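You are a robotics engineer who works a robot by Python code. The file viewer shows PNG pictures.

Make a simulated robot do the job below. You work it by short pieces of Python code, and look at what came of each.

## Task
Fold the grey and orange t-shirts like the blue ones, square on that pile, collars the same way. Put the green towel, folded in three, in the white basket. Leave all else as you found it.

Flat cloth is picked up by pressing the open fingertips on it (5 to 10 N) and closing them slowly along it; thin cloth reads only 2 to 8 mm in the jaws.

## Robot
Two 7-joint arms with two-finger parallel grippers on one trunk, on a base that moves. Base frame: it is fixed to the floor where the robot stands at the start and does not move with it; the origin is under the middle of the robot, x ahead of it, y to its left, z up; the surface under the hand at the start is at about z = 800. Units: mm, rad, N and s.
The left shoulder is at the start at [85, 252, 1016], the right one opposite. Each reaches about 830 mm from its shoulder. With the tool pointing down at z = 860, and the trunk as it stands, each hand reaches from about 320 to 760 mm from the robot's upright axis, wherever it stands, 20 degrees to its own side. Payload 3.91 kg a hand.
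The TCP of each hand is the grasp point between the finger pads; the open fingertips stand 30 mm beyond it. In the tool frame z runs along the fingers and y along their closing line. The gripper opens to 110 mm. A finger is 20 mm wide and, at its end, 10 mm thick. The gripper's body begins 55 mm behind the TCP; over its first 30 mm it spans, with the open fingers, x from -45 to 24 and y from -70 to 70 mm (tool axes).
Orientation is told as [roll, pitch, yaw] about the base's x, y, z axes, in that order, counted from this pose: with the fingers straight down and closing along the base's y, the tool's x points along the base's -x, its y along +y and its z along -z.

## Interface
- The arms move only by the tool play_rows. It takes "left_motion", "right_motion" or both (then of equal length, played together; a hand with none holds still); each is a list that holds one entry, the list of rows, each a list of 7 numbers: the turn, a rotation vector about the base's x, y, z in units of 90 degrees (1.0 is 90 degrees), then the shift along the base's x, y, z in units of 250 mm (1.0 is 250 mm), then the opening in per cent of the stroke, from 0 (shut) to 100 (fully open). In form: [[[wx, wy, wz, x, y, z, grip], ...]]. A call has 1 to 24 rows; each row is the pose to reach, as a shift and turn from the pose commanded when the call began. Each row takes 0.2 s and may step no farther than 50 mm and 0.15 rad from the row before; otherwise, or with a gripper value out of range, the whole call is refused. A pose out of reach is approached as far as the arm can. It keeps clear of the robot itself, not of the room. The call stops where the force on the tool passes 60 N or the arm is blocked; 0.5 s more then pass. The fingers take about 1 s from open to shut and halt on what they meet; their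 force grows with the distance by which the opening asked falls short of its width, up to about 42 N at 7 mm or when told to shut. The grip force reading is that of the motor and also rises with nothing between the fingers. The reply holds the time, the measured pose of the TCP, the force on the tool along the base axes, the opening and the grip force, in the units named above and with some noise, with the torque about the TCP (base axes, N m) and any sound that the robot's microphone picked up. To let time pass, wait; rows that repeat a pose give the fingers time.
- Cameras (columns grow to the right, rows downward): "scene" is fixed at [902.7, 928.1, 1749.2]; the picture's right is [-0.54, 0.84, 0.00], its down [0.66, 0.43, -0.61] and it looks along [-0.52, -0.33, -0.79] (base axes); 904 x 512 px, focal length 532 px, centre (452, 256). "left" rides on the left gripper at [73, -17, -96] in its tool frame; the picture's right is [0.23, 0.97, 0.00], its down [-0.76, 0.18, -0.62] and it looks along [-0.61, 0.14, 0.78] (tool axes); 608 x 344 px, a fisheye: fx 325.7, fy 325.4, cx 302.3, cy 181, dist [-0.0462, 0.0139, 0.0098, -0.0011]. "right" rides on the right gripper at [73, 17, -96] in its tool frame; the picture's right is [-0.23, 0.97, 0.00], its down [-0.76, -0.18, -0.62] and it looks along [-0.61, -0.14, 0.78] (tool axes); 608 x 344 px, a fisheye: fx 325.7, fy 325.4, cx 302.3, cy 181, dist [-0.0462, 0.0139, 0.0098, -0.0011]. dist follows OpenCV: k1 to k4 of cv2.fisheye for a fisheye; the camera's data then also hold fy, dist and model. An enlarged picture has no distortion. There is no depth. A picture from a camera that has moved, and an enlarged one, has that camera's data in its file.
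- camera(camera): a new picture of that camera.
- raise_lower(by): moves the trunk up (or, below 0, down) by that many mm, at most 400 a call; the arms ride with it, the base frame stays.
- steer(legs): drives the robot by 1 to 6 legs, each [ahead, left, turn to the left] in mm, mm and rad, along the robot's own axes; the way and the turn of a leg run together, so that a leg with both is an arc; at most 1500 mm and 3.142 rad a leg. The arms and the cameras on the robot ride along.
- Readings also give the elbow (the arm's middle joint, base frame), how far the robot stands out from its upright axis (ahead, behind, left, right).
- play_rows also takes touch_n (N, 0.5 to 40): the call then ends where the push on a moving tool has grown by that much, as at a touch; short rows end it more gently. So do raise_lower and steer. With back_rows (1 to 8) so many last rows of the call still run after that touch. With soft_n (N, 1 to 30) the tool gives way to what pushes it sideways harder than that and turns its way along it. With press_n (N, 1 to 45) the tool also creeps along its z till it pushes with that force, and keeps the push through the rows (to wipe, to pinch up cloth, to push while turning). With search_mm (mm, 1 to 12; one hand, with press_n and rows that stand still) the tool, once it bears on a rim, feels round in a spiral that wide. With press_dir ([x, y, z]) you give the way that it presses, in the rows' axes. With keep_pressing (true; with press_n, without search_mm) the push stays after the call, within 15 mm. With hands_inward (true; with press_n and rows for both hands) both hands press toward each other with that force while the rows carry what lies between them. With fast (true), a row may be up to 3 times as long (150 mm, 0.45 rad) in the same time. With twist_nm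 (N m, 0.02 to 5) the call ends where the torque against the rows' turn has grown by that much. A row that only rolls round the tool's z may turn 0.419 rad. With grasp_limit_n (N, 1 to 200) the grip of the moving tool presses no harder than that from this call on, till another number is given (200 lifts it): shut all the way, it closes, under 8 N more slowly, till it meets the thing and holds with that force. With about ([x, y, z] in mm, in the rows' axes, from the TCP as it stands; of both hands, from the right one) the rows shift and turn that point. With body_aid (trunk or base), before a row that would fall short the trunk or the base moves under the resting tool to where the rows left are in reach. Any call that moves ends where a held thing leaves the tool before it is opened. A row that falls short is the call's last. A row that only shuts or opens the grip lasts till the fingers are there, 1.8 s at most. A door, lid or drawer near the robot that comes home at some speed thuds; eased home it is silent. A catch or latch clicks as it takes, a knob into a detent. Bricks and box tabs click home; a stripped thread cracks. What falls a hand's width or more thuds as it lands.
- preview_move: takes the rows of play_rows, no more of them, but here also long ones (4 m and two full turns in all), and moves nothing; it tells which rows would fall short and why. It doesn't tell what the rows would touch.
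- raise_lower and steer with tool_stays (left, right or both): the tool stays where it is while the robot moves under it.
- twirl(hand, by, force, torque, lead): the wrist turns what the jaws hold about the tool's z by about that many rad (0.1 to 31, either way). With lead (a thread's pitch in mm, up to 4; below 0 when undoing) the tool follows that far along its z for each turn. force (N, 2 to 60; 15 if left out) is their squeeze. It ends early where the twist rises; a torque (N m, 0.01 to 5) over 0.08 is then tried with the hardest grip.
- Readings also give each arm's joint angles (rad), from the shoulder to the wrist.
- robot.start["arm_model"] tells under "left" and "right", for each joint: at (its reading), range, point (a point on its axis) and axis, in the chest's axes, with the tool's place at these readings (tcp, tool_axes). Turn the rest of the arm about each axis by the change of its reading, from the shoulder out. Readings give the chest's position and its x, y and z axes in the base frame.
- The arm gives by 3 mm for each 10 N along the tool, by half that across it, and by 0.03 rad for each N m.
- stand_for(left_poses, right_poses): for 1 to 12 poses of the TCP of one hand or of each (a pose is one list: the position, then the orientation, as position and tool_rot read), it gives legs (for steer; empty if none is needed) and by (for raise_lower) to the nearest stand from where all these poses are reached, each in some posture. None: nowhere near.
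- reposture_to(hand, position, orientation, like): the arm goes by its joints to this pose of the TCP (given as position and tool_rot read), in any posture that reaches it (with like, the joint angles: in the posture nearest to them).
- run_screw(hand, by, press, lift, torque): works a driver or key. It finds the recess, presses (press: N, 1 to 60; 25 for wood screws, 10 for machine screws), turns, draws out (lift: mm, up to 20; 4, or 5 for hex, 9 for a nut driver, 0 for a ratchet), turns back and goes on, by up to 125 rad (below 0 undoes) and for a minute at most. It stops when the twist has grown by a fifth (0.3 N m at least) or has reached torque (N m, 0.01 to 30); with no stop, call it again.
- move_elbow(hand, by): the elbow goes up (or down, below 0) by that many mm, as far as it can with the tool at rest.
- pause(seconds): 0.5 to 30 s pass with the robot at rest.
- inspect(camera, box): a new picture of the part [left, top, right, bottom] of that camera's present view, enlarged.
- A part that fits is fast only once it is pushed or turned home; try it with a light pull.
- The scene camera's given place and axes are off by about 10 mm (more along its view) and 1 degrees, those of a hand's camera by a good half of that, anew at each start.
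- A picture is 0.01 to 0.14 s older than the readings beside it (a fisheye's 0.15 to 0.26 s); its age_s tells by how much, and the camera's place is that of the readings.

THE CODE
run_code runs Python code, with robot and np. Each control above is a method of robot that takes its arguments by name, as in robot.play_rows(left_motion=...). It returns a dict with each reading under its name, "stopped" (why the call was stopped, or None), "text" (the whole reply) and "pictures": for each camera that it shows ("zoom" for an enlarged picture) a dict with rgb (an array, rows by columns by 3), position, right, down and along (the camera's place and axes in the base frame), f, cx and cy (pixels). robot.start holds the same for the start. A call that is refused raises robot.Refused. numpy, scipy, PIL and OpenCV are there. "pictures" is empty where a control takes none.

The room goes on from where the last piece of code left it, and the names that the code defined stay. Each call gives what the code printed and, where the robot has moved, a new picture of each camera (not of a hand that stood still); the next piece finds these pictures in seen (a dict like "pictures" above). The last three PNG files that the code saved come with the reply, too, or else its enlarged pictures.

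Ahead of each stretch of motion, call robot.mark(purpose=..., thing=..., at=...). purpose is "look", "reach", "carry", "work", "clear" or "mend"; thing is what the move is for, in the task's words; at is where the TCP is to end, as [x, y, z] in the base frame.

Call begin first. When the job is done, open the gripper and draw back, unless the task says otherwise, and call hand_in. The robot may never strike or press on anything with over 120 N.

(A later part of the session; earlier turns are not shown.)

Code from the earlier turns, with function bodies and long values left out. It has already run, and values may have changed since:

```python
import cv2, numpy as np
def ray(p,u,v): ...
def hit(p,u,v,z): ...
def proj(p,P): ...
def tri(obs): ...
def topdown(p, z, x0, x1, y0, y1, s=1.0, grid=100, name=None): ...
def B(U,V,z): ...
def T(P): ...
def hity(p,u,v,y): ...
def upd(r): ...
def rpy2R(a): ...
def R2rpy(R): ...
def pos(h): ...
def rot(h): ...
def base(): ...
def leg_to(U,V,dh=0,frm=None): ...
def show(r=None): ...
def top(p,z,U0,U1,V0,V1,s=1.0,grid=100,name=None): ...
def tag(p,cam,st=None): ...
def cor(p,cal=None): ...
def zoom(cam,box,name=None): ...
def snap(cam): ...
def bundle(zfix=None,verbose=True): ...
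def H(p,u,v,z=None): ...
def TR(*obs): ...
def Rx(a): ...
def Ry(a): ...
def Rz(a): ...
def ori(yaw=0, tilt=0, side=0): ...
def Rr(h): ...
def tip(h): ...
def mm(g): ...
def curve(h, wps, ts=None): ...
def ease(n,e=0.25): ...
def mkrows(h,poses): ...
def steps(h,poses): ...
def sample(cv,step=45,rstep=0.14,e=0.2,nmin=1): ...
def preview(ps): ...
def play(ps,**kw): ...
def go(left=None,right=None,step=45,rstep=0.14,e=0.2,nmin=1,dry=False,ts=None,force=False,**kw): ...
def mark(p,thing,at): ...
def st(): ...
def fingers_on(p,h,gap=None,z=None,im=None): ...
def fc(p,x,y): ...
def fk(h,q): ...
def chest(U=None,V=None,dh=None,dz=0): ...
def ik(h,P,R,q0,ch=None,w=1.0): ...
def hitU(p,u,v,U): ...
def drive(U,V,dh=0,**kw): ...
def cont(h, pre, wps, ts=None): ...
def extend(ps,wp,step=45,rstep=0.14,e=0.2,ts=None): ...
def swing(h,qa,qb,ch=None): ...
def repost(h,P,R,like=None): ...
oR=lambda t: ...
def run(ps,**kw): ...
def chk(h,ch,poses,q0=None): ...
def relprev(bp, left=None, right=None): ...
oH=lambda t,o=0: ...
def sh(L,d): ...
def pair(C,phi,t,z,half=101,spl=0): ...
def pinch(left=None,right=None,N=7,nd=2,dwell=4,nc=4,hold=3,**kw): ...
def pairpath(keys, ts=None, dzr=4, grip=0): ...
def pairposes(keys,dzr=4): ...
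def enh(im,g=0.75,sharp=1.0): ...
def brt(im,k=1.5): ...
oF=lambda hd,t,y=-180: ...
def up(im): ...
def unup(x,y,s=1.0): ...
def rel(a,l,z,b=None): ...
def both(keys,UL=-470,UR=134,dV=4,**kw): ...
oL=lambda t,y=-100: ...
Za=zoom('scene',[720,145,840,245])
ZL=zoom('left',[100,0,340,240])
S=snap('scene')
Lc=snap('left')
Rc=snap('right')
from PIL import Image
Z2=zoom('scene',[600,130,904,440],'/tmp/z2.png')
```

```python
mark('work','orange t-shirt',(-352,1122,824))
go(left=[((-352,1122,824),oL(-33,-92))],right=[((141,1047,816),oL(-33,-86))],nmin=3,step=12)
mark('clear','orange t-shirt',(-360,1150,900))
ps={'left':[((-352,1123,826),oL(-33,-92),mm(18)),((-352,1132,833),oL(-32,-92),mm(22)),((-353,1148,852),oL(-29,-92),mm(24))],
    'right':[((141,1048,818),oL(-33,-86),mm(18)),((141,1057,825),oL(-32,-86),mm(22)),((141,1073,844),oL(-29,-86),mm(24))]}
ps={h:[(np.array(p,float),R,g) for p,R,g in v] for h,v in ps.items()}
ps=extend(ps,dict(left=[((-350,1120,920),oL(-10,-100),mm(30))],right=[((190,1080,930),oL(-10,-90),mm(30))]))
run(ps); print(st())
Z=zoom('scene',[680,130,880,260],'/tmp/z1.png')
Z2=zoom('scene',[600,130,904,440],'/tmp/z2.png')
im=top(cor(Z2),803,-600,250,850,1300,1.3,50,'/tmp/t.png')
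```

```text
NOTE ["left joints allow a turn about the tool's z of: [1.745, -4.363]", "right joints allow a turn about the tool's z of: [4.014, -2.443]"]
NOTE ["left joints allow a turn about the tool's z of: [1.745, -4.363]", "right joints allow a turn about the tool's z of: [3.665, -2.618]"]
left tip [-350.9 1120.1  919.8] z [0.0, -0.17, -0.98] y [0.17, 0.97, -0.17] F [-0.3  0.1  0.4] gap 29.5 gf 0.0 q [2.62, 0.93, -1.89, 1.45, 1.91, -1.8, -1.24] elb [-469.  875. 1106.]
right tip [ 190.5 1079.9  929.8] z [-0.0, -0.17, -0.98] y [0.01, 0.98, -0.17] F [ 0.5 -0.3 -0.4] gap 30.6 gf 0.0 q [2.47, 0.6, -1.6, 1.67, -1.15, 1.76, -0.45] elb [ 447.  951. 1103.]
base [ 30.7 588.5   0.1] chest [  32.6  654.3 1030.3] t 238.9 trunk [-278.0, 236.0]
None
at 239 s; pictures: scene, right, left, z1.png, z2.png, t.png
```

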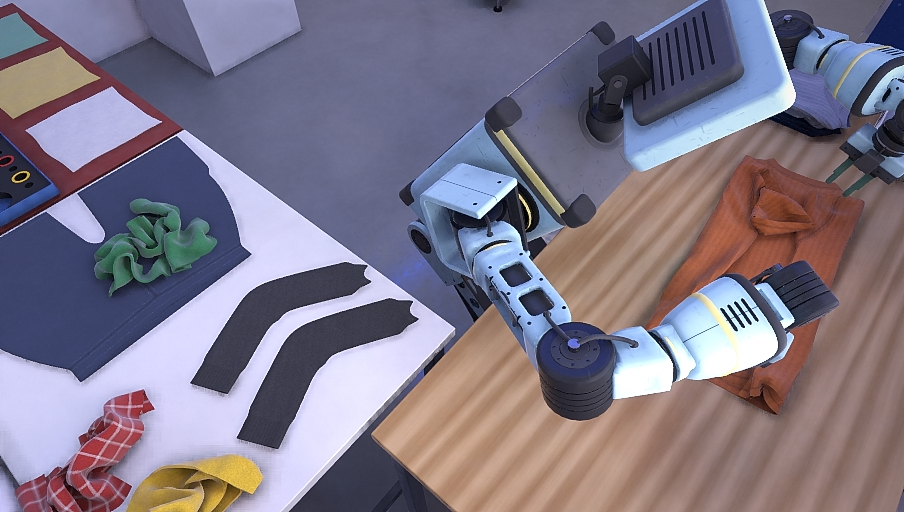

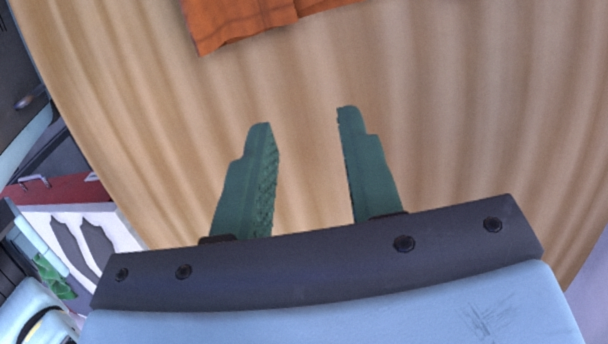

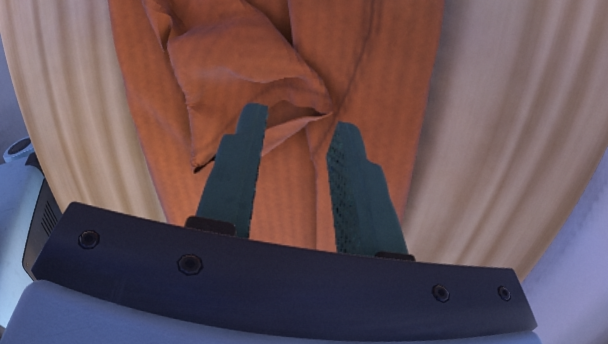

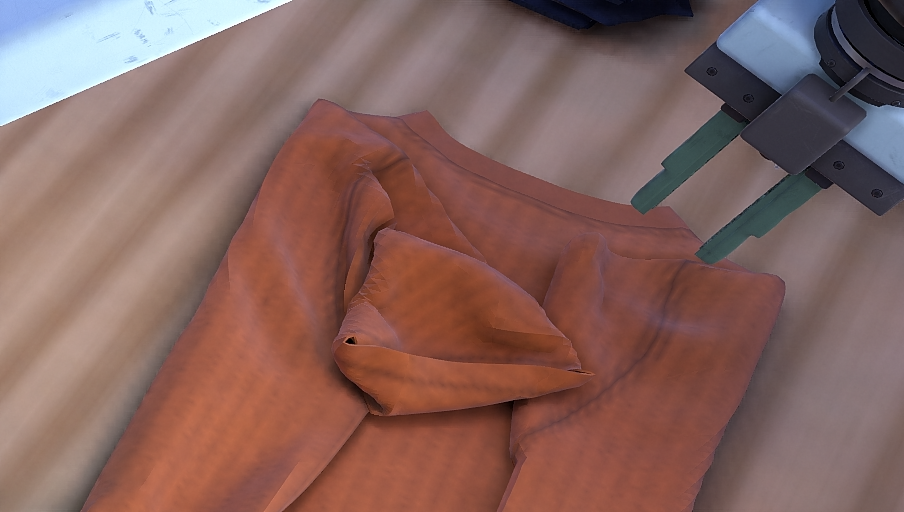

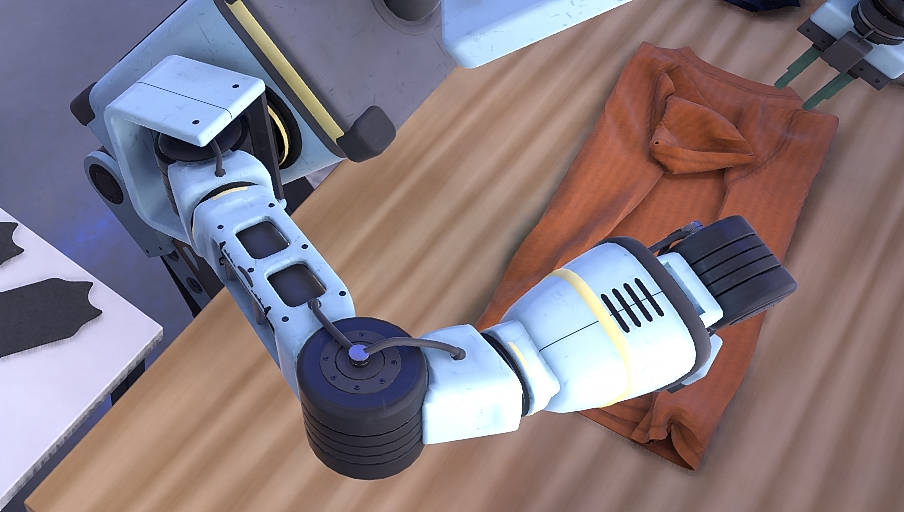

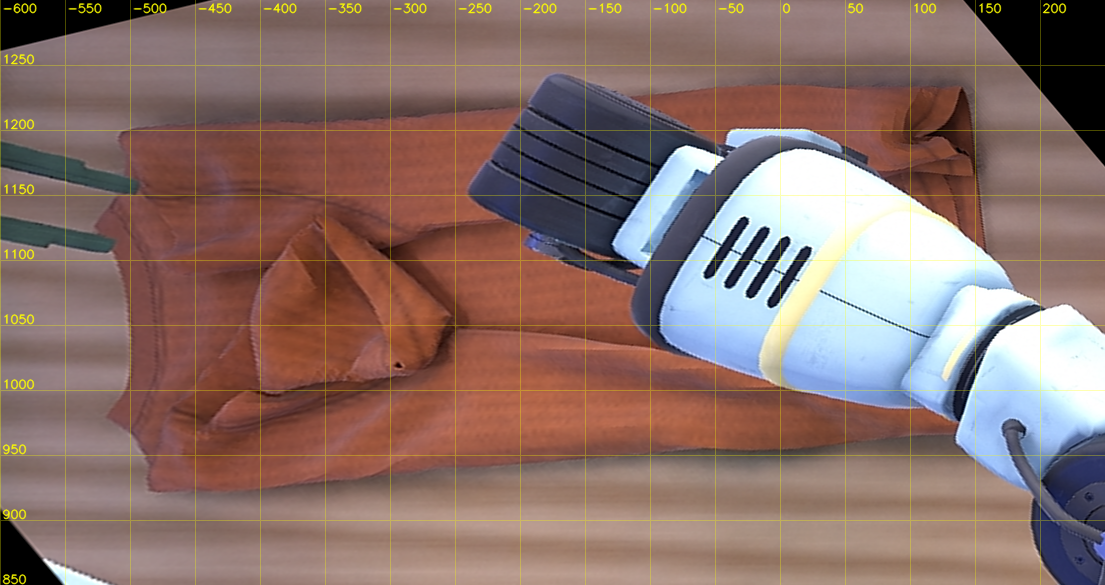

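```python
ZL=zoom('left',[100,0,420,220],'/tmp/zl.png')
Zh=zoom('scene',[720,350,820,420],'/tmp/zh.png')
print(ZL['rgb'].shape, ZL['f'])
```

```text
(608, 608, 3) 471.5
at 239 s; pictures: zl.png, zh.png
```

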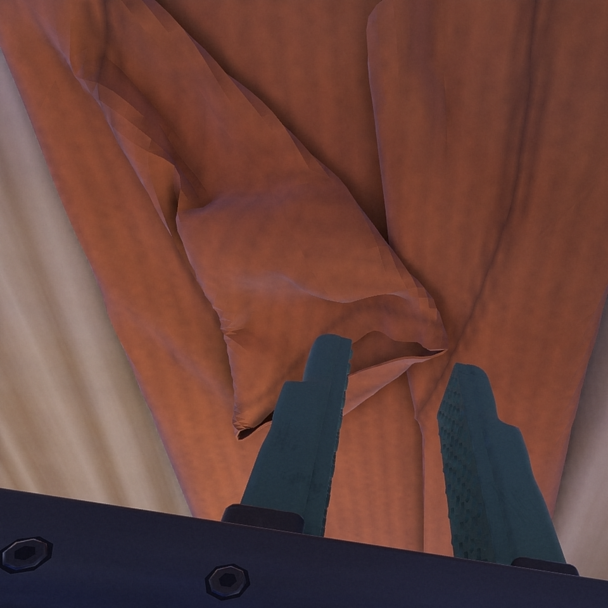

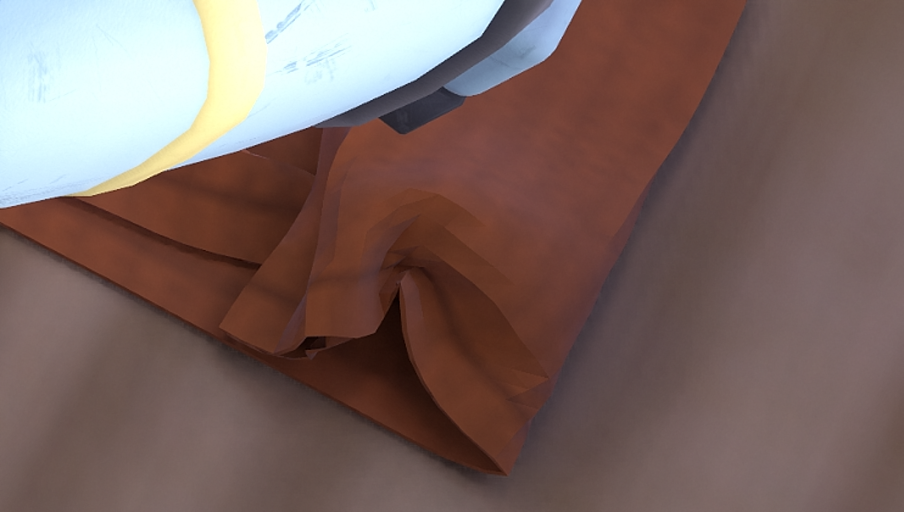

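```python
print('cuff tip',TR((Z,350,341),(ZL,240,433)))
print('held pt',TR((Z,593,374),(ZL,446,350)))
print('top edge corner',TR((Z,380,229),(ZL,178,212)))
print('shoulder',TR((Z,365,163),(ZL,75,75)))
print('far shoulder flap tip',TR((Z,575,240),(ZL,374,12)))
print(H(Zh,506,474,802),H(Zh,405,275,825),H(Zh,222,330,810),H(Zh,305,350,810))
```

```text
cuff tip (array([-252. , 1019.5,  838.6]), array([0.1, 0.1]))
held pt (array([-320. , 1132. ,  834.5]), array([0.3, 0.3]))
top edge corner (array([-365.6,  999.6,  824.5]), array([1.4, 1.4]))
shoulder (array([-412.7,  970.3,  826.9]), array([0.5, 0.5]))
far shoulder flap tip (array([-438. , 1090.2,  820.4]), array([0.3, 0.3]))
[ 139.2 1233.6  802. ] [ 121.  1191.1  825. ] [ 153.6 1165.   810. ] [ 145.4 1182.6  810. ]
at 239 s; pictures: none, as the robot has not moved
```

```python
mark('reach','orange t-shirt sleeve',(-266,1020,822))
go(left=[((-264,1018,868),oL(-8,-92),mm(36))],right=[((160,995,885),oH(0,0),mm(38))]); print(st())
Lc=snap('left'); ZL=zoom('left',[180,20,420,220],'/tmp/zl.png')
Image.fromarray(fingers_on(ZL,'left',z=822)).save('/tmp/zl.png')
Z=zoom('scene',[680,130,880,260],'/tmp/z1.png')
Z2=zoom('scene',[600,130,904,440])
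im=top(cor(Z2),803,-600,250,850,1300,1.3,50,'/tmp/t.png')
```

```text
NOTE ["left joints allow a turn about the tool's z of: [2.269, -3.665]", "right joints allow a turn about the tool's z of: [1.745, -4.538]"]
left tip [-263.6 1017.8  867.9] z [0.0, -0.14, -0.99] y [0.04, 0.99, -0.14] F [-0.6 -0.1  0.4] gap 35.6 gf 0.0 q [2.62, 1.05, -1.9, 2.04, 1.91, -1.61, -0.67] elb [-495.  844. 1091.]
right tip [159.8 995.  884.8] z [0.0, 0.0, -1.0] y [1.0, 0.04, 0.0] F [ 0.6 -0.1 -0.2] gap 36.7 gf 0.1 q [2.62, 0.64, -1.78, 2.15, -1.23, 1.44, 1.42] elb [ 460.  930. 1136.]
base [ 30.7 588.5   0.1] chest [  32.7  654.4 1030.1] t 242.1 trunk [-278.0, 236.0]
None
at 242 s; pictures: scene, right, left, zl.png, z1.png, t.png
```

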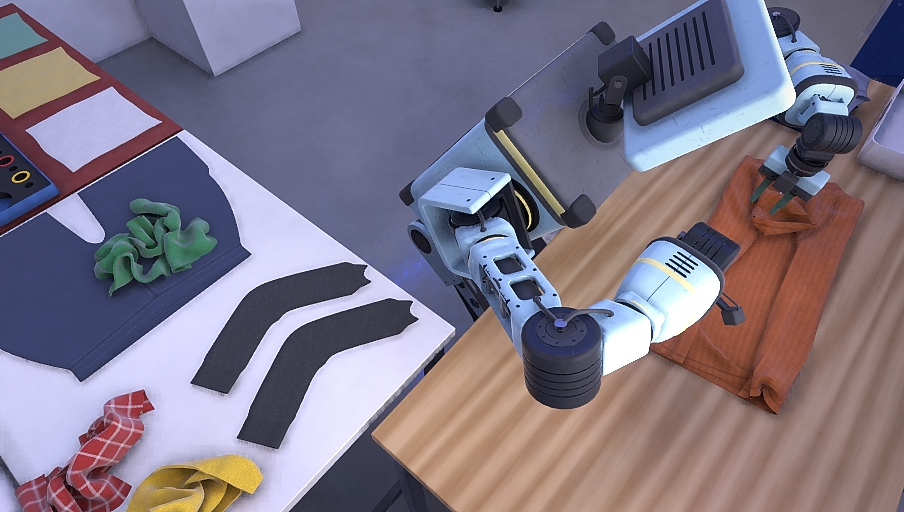

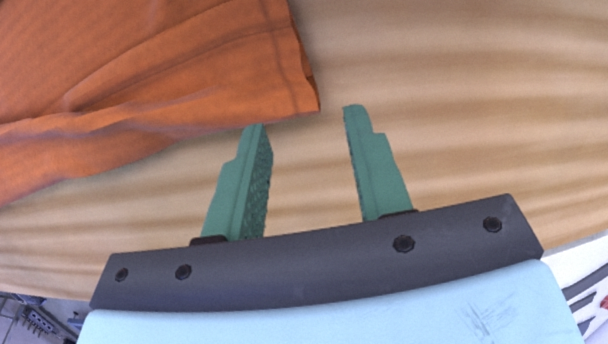

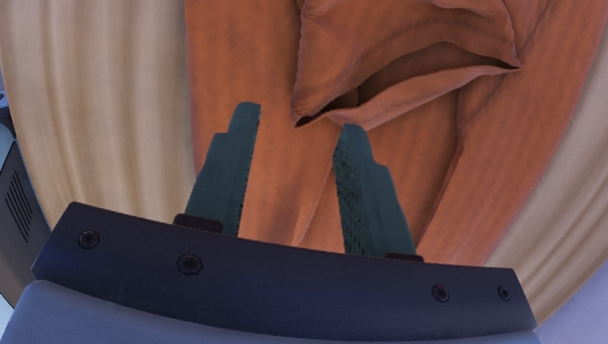

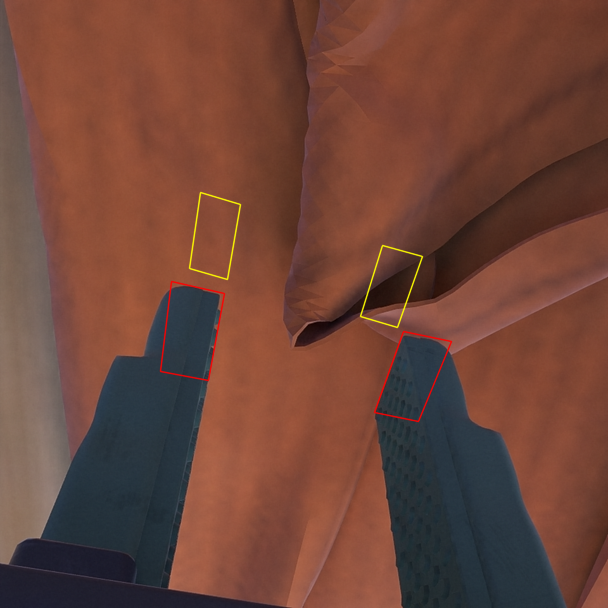

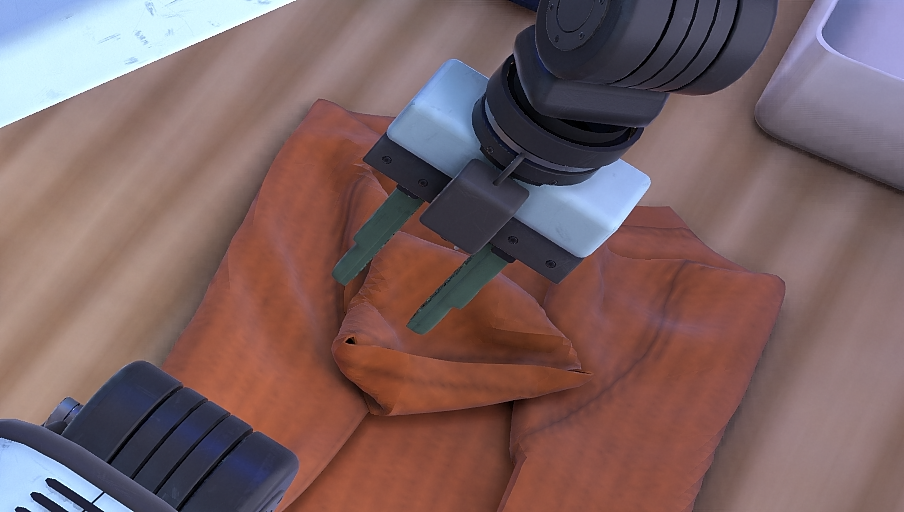

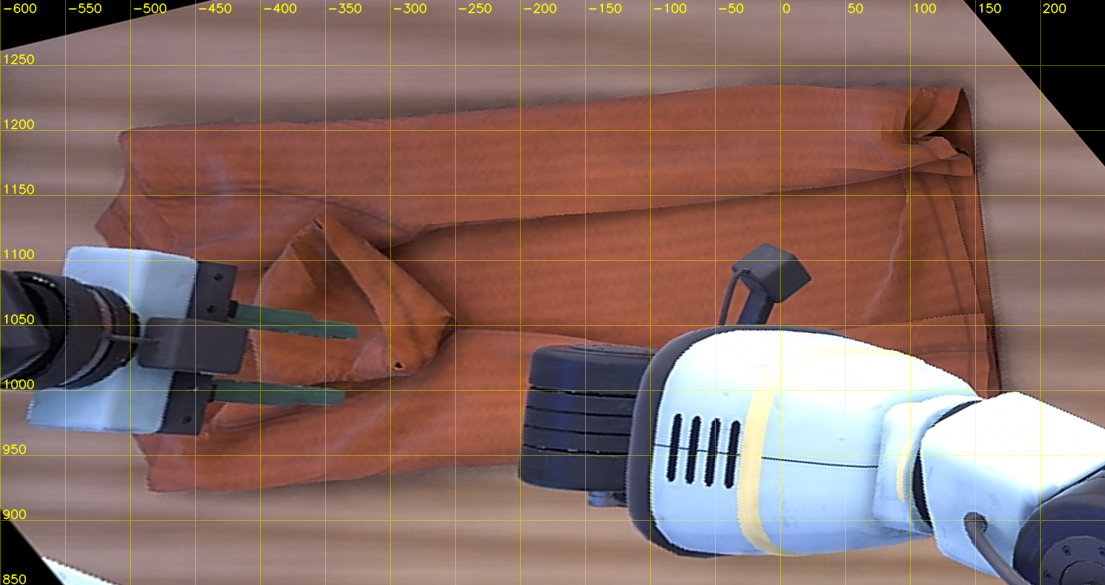

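```python
X,res=TR((Z,350,341),(ZL,305,335)); print(X,res)
go(left=[((-263,1015,825),oL(-8,-92),mm(36))],step=25)
R=Rr('left'); P=np.array([-263,1015,825.])
play({'left':[(P,R,mm(20)),(P,R,0),(P,R,0)]}); print(st())
Z=zoom('scene',[680,130,880,260],'/tmp/z1.png')
```

```text
[-252.4 1017.8  838.3] [1.6 1.6]
NOTE ["left joints allow a turn about the tool's z of: [2.269, -3.665]"]
NOTE ["left joints allow a turn about the tool's z of: [2.269, -3.665]"]
left tip [-263.1 1015.2  823.9] z [-0.0, -0.14, -0.99] y [0.03, 0.99, -0.14] F [-0.5 -0.3  0.7] gap 2.9 gf 16.9 q [2.57, 1.06, -1.96, 2.08, 1.82, -1.52, -0.65] elb [-496.  847. 1078.]
right tip [159.8 995.1 885. ] z [0.0, 0.0, -1.0] y [1.0, 0.04, 0.0] F [ 0.4 -0.3 -0.3] gap 36.7 gf 0.0 q [2.63, 0.64, -1.78, 2.15, -1.23, 1.44, 1.41] elb [ 460.  930. 1135.]
base [ 30.7 588.5   0.1] chest [  32.4  654.5 1028.7] t 248.7 trunk [-278.0, 236.0]
None
at 249 s; pictures: scene, left, z1.png
```

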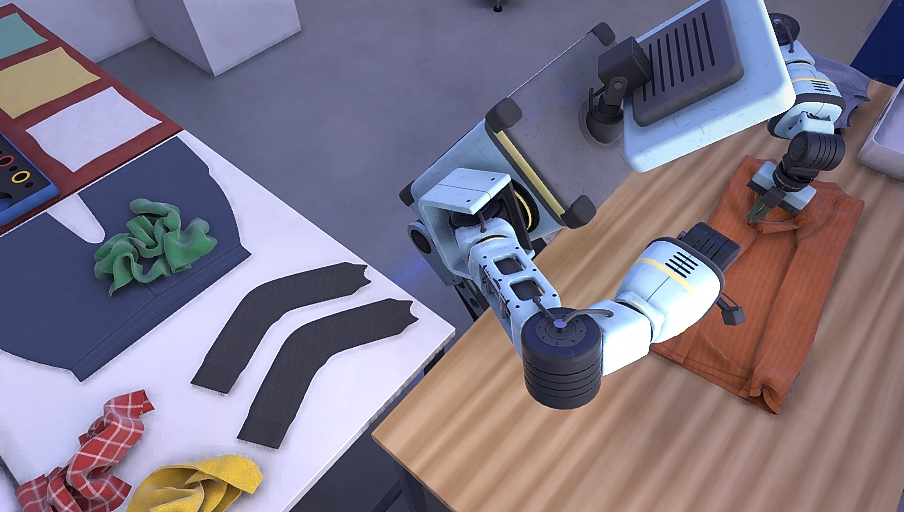

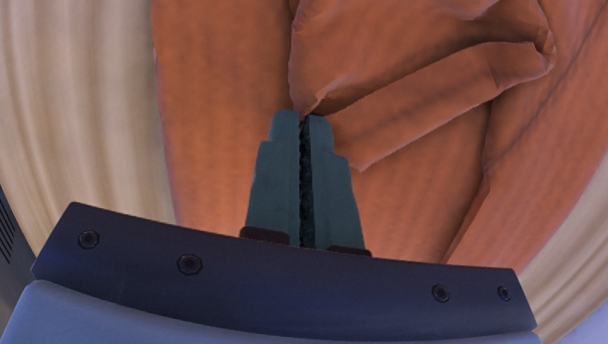

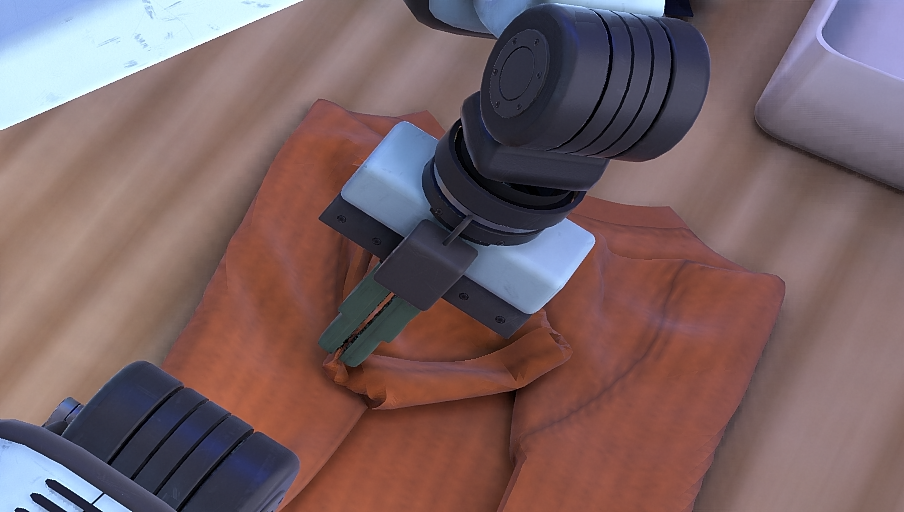

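```python
mark('work','orange t-shirt sleeve',(-330,1140,832))
go(left=[((-275,1060,852),oL(-12,-78)),((-305,1115,848),oL(-18,-62)),((-328,1140,834),oL(-22,-55))],step=30); print(st())
Z=zoom('scene',[680,130,880,260],'/tmp/z1.png')
```

```text
NOTE ["left joints allow a turn about the tool's z of: [2.443, -3.665]"]
left tip [-328.3 1139.5  834.2] z [0.0, -0.37, -0.93] y [-0.57, 0.76, -0.31] F [-0.1 -0.1  0.4] gap 2.5 gf 16.7 q [2.44, 0.73, -2.0, 1.2, 2.0, -1.77, -0.56] elb [-422.  930. 1076.]
right tip [159.7 995.  885. ] z [0.0, 0.0, -1.0] y [1.0, 0.04, 0.0] F [ 0.7 -0.4 -0.3] gap 36.7 gf 0.1 q [2.62, 0.64, -1.78, 2.15, -1.23, 1.44, 1.41] elb [ 460.  930. 1135.]
base [ 30.6 588.5   0.1] chest [  32.4  654.4 1029.2] t 250.8 trunk [-278.0, 236.0]
None
at 251 s; pictures: scene, left, z1.png
```

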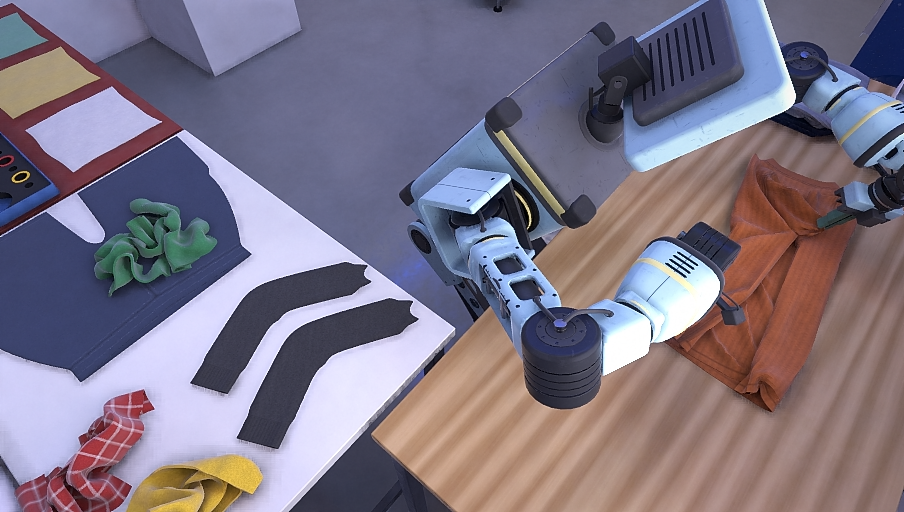

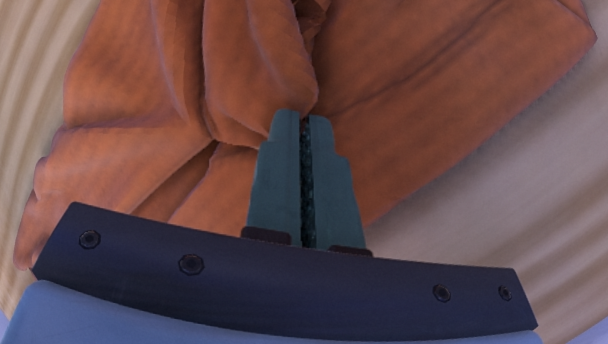

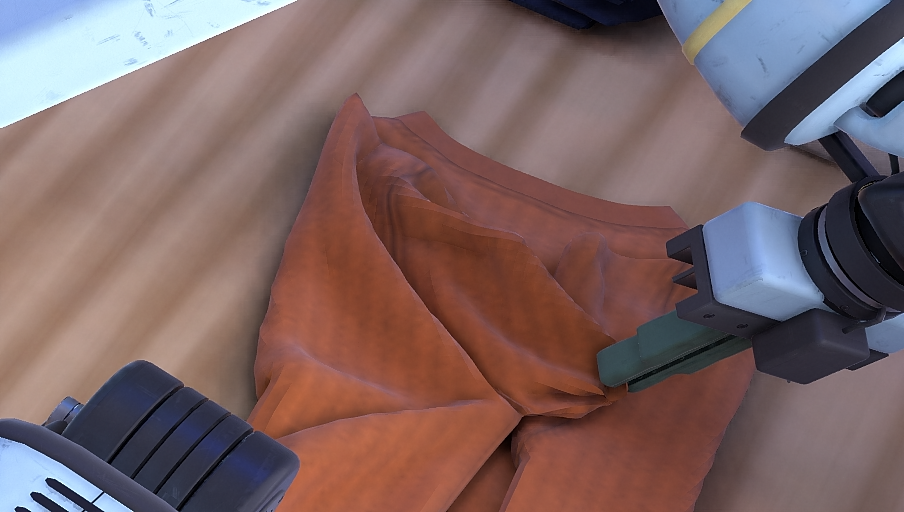

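```python
Z2=zoom('scene',[600,130,904,440],'/tmp/z2.png')
im=top(cor(Z2),803,-600,250,850,1300,1.3,50,'/tmp/t.png')
Rc=snap('right'); Image.fromarray(Rc['rgb']).save('/tmp/r.png')
```

```text
at 251 s; pictures: z2.png, t.png, r.png
```

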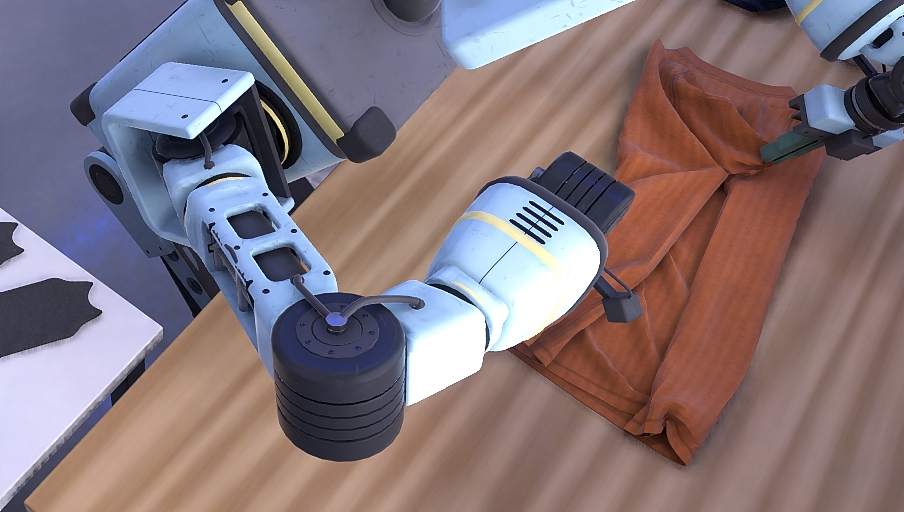

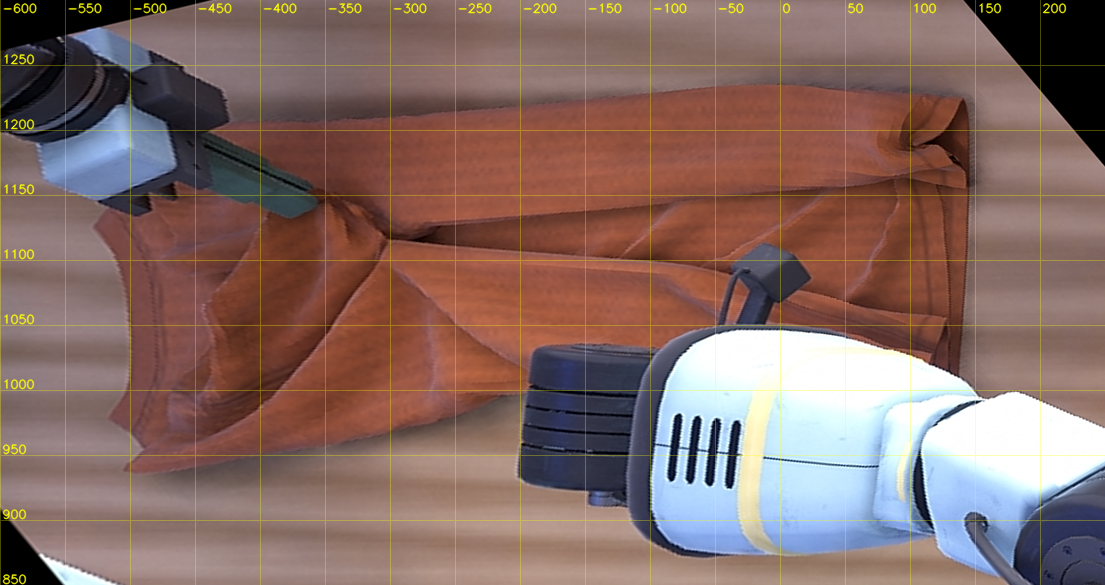

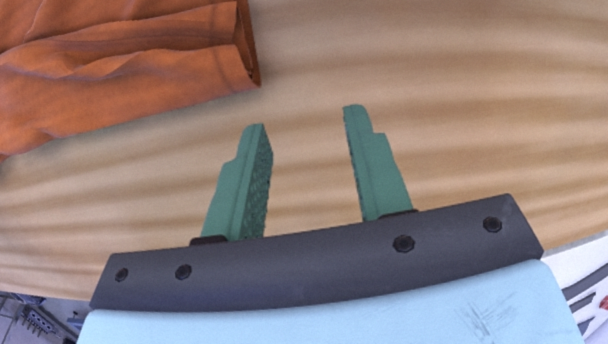

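```python
ZR=zoom('right',[60,0,340,170],'/tmp/zr.png')
im=top(cor(Rc),806,-150,250,900,1150,2.4,25,'/tmp/t.png')
Zh=zoom('scene',[760,330,810,370],'/tmp/zh.png') if False else zoom('scene',[650,320,790,420],'/tmp/zh.png')
```

```text
at 251 s; pictures: zr.png, t.png, zh.png
```

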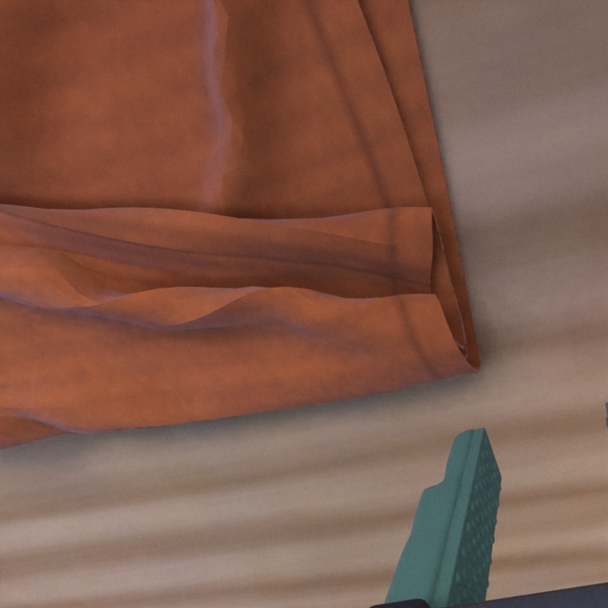

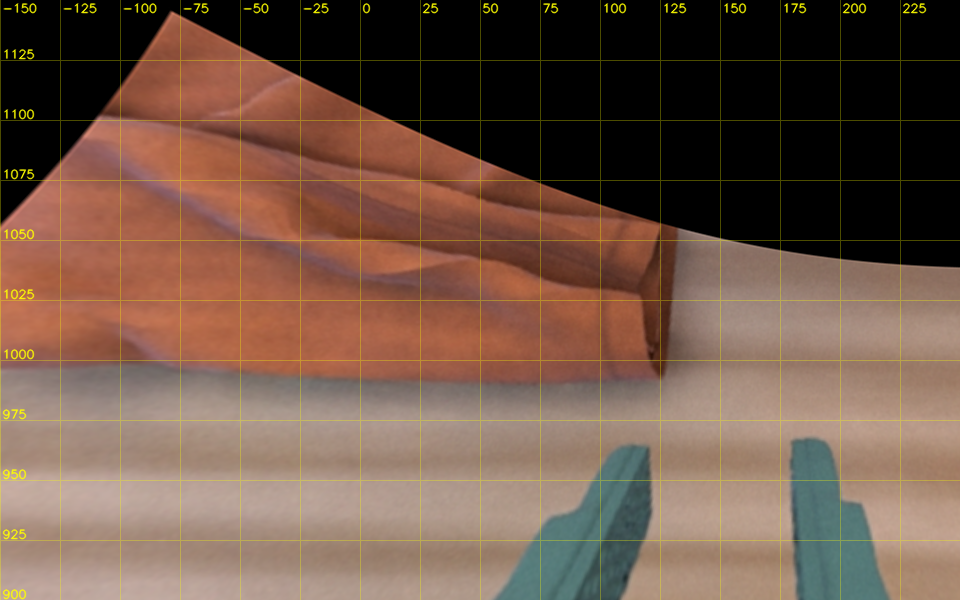

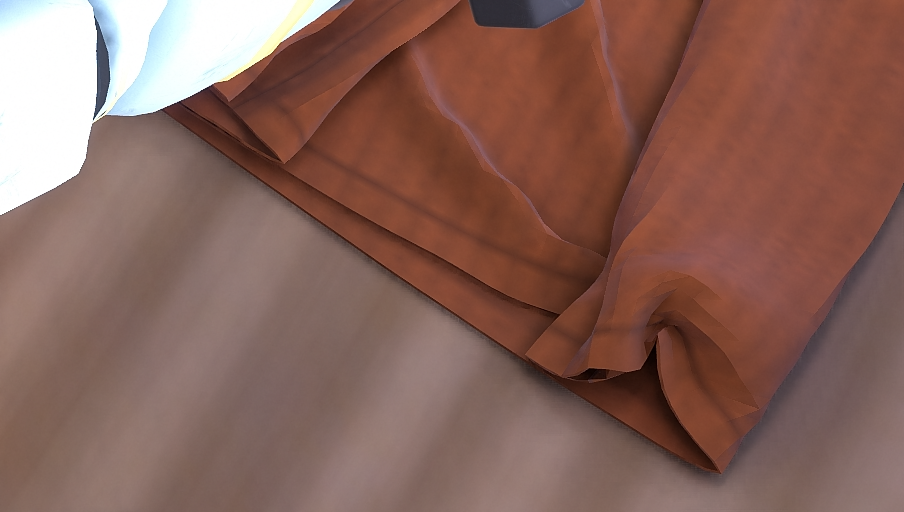

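```python
print('ridge',TR((ZR,435,295),(Zh,228,100)))
print('edge',TR((ZR,432,208),(Zh,284,163)))
print('far corner',H(Zh,720,472,801), 'hem pts',H(Zh,165,108,801),H(Zh,530,365,801))
print('near corner',H(ZR,478,368,803))
print('armpit',H(Z,522,414,830),'shoulder corner',H(Z,356,94,815))
for k in ['Zo','S1','S2']: print(k, k in globals())
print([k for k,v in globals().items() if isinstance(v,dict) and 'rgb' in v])
```

```text
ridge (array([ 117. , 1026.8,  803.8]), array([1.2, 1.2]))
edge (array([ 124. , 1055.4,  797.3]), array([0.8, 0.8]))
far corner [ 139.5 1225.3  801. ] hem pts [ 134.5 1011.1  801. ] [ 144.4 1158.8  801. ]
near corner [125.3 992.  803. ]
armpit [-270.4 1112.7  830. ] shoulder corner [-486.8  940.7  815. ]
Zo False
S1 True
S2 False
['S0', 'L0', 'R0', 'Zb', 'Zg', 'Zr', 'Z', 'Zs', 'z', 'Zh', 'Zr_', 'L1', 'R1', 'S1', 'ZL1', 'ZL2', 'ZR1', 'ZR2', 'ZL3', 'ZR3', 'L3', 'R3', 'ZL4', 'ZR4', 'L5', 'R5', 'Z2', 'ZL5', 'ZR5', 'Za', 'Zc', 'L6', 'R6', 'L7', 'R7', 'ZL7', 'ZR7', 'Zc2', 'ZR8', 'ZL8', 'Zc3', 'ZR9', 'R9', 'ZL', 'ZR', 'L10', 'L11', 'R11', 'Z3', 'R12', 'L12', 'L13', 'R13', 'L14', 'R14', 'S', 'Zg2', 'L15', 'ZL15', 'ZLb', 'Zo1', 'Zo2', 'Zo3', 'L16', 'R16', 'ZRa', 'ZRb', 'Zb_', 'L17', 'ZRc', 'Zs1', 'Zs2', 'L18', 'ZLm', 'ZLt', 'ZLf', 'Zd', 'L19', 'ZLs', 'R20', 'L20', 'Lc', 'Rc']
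at 251 s; pictures: none, as the robot has not moved
```

```python
mark('mend','orange t-shirt',(108,1052,807))
go(right=[((110,1053,842),oL(0,-90),mm(28))]); print(st())
ZR=zoom('right',[200,20,400,190])
Image.fromarray(fingers_on(ZR,'right',z=807)).save('/tmp/zr.png')
Z2=zoom('scene',[600,130,904,440],'/tmp/z2.png')
```

```text
NOTE ["right joints allow a turn about the tool's z of: [3.316, -2.793]"]
left tip [-328.5 1139.5  834.7] z [-0.0, -0.37, -0.93] y [-0.57, 0.76, -0.3] F [-0.3 -0.2  0.4] gap 2.5 gf 16.5 q [2.45, 0.73, -2.0, 1.21, 2.0, -1.77, -0.55] elb [-422.  930. 1077.]
right tip [ 110.2 1053.5  842.2] z [0.0, -0.0, -1.0] y [0.0, 1.0, -0.0] F [ 0.8 -0.4 -0.3] gap 27.7 gf 0.0 q [2.42, 0.47, -1.72, 1.9, -1.38, 1.48, -0.16] elb [ 407.  974. 1087.]
base [ 30.7 588.5   0.1] chest [  32.5  654.6 1028.7] t 254.2 trunk [-278.0, 236.0]
None
at 254 s; pictures: scene, right, zr.png, z2.png
```

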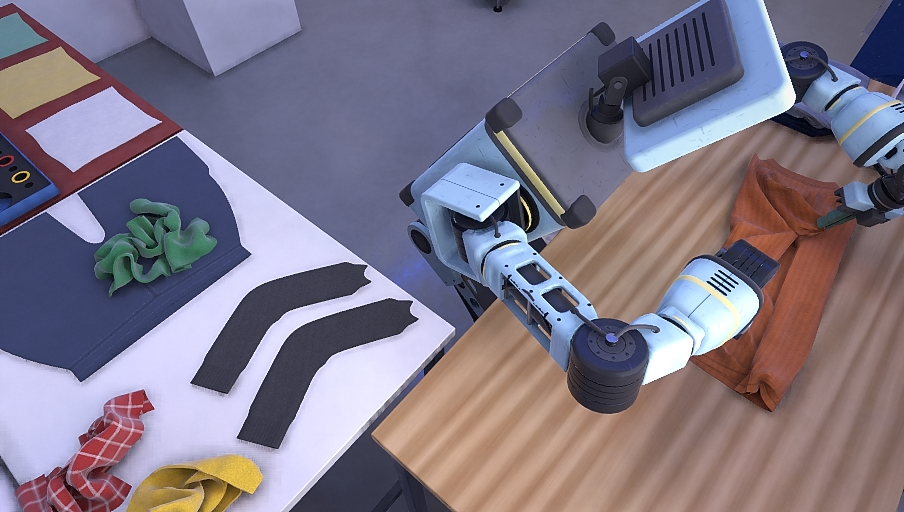

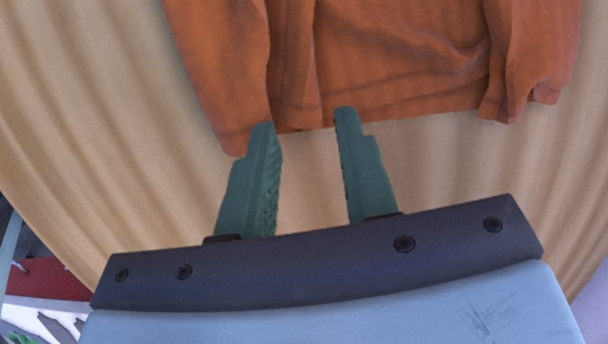

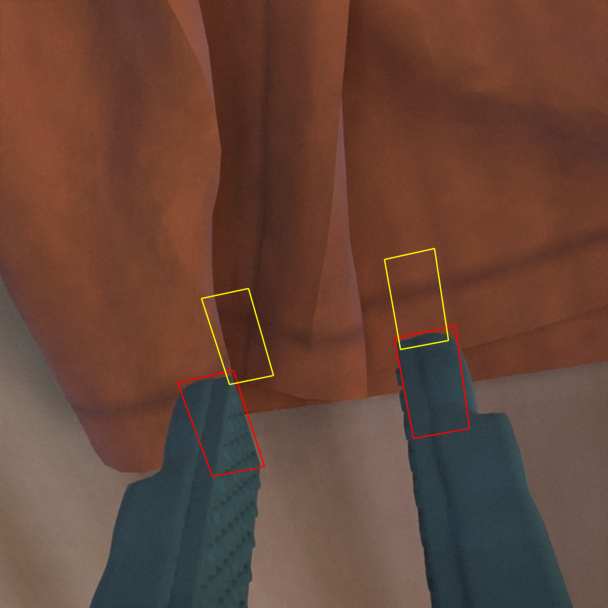

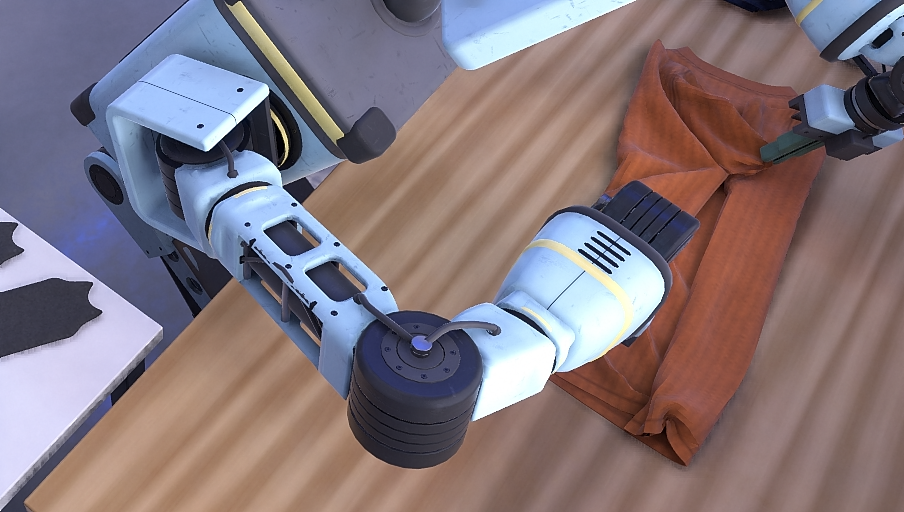

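```python
R=oL(0,-90); g=mm(28)
ps={'right':[(np.array([111,1054.5,822.]),R,g),(np.array([111,1055,810.]),R,g),(np.array([111,1055,807.]),R,g),(np.array([111,1055,807.]),R,g)]}
r=play(ps); print(st())
ZR=zoom('right',[200,20,400,190]); Image.fromarray(fingers_on(ZR,'right')).save('/tmp/zr.png')
```

```text
NOTE ["right joints allow a turn about the tool's z of: [3.142, -2.793]"]
left tip [-328.3 1139.3  834.9] z [-0.0, -0.37, -0.93] y [-0.57, 0.76, -0.3] F [-0.3 -0.2  0.4] gap 2.5 gf 17.0 q [2.45, 0.73, -2.0, 1.21, 2.0, -1.77, -0.55] elb [-422.  930. 1077.]
right tip [ 110.8 1054.   807.9] z [0.0, -0.0, -1.0] y [-0.01, 1.0, -0.0] F [ 1.1 -0.2  4.2] gap 27.7 gf 0.0 q [2.36, 0.46, -1.75, 1.9, -1.45, 1.43, -0.16] elb [ 407.  978. 1068.]
base [ 30.7 588.5   0.1] chest [  32.7  654.4 1028.8] t 255.1 trunk [-278.0, 236.0]
None
at 255 s; pictures: scene, right, zr.png
```

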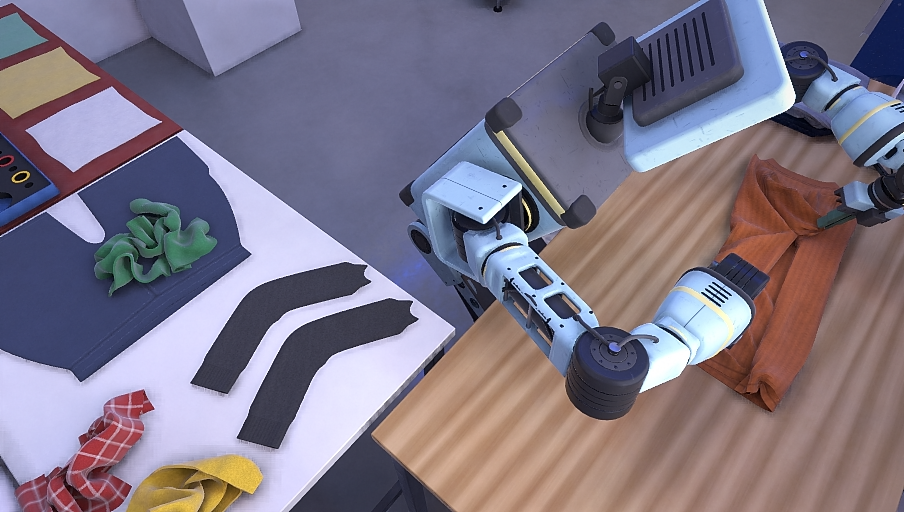

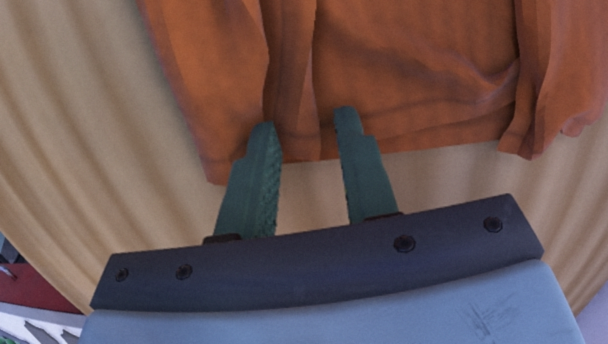

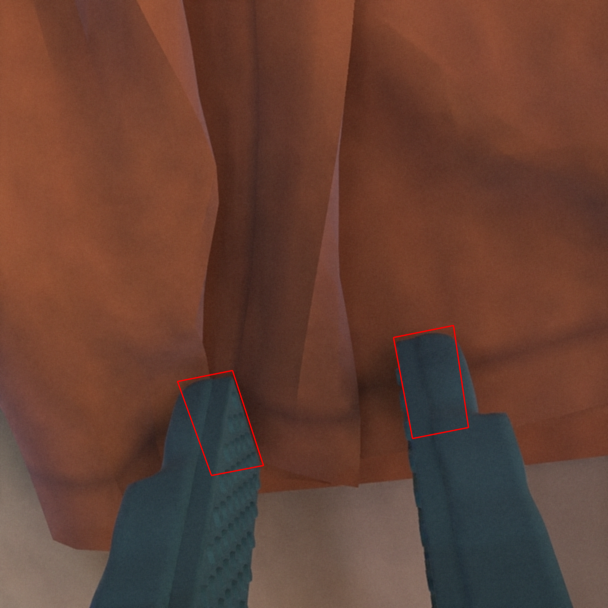

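```python
R=oL(0,-90)
P=np.array([111,1055,807.])
ps={'right':[(P+[0,-4,0],R,mm(20)),(P+[0,-11,0],R,0),(P+[0,-13,0.5],R,0),(P+[0,-13,1],R,0)]}
r=play(ps); print(st())
go(right=[((116,1036,835),oL(0,-90))],step=20); print(st())
ZR=zoom('right',[150,0,450,220],'/tmp/zr.png')
```

```text
NOTE ["right joints allow a turn about the tool's z of: [3.142, -2.793]"]
left tip [-328.4 1139.3  834.7] z [-0.0, -0.37, -0.93] y [-0.57, 0.76, -0.3] F [-0.2 -0.3  0.5] gap 2.5 gf 16.6 q [2.45, 0.73, -2.0, 1.21, 2.0, -1.77, -0.55] elb [-422.  930. 1077.]
right tip [ 111.2 1042.6  808.4] z [-0.0, 0.0, -1.0] y [0.0, 1.0, 0.0] F [0.8 0.1 3.1] gap 2.5 gf 41.5 q [2.36, 0.48, -1.74, 1.95, -1.46, 1.42, -0.11] elb [ 411.  976. 1068.]
base [ 30.7 588.5   0.1] chest [  32.5  654.4 1028.7] t 256.2 trunk [-278.0, 236.0]
None
NOTE ["right joints allow a turn about the tool's z of: [3.142, -2.793]"]
left tip [-328.4 1139.5  834.5] z [-0.0, -0.37, -0.93] y [-0.57, 0.76, -0.3] F [-0.1 -0.2  0.4] gap 2.5 gf 16.1 q [2.45, 0.73, -2.0, 1.21, 2.0, -1.77, -0.55] elb [-422.  930. 1077.]
right tip [ 116.7 1035.8  833.1] z [-0.0, -0.0, -1.0] y [0.0, 1.0, -0.0] F [ 0.  -0.1 -0.3] gap 2.5 gf 41.8 q [2.41, 0.5, -1.73, 1.97, -1.4, 1.45, -0.12] elb [ 417.  972. 1084.]
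base [ 30.6 588.5   0.1] chest [  32.4  654.2 1029.6] t 257.1 trunk [-278.0, 236.0]
None
at 257 s; pictures: scene, right, zr.png
```

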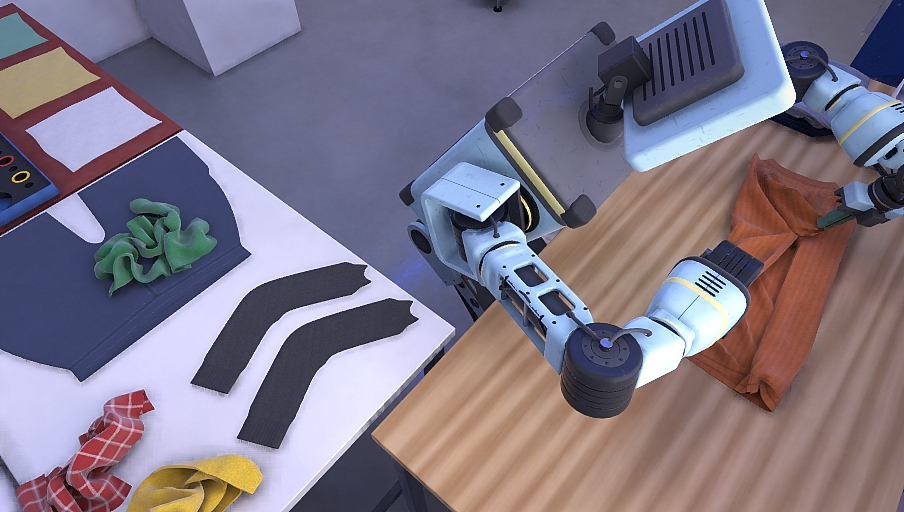

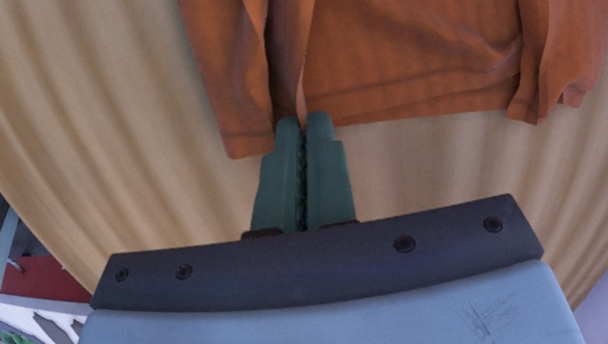

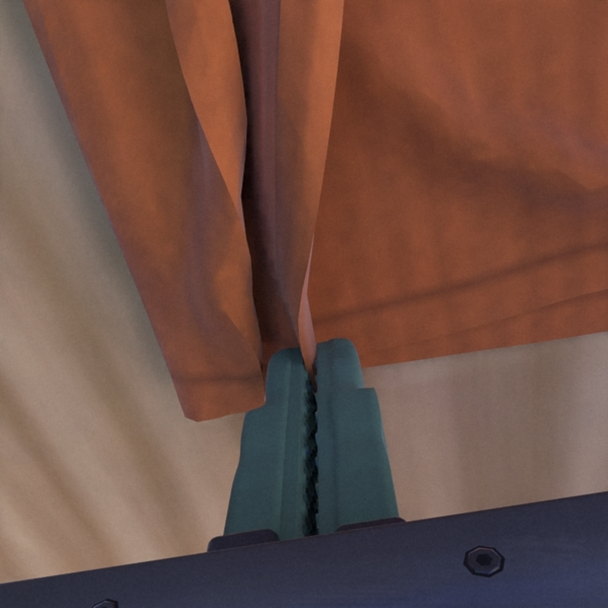

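```python
mark('mend','orange t-shirt',(158,915,875))
go(left=[((-292,1075,895),oL(-15,-62)),((-264,985,950),oL(-8,-70)),((-255,890,960),oL(-3,-76))],
   right=[((130,1005,862),oL(3,-90)),((150,958,880),oL(10,-88)),((158,915,875),oL(16,-87))],ts=[0,1,2,3],step=32); print(st())
Z2=zoom('scene',[600,130,904,440],'/tmp/z2.png')
im=top(cor(Z2),803,-600,250,850,1300,1.3,50,'/tmp/t.png')
```

```text
rows 15 right hand would fall short: row 13, 14, 15 (row 13: joint 4 at its end (1 is at the shoulder); short by 11.0 mm and 0.017 rad; the last pose is in reach with the trunk moved by 150.0 mm; with body_aid the robot looks for a place from which the rows are in reach)
Traceback (most recent call last):
  File "code110", line 2, in <module>
    go(left=[((-292,1075,895),oL(-15,-62)),((-264,985,950),oL(-8,-70)),((-255,890,960),oL(-3,-76))],
    ~~^^^^^^^^^^^^^^^^^^^^^^^^^^^^^^^^^^^^^^^^^^^^^^^^^^^^^^^^^^^^^^^^^^^^^^^^^^^^^^^^^^^^^^^^^^^^^^
  File "code13", line 59, in go
    if not dry: raise RuntimeError('not moved')
                ^^^^^^^^^^^^^^^^^^^^^^^^^^^^^^^
RuntimeError: not moved
at 257 s; pictures: scene
```

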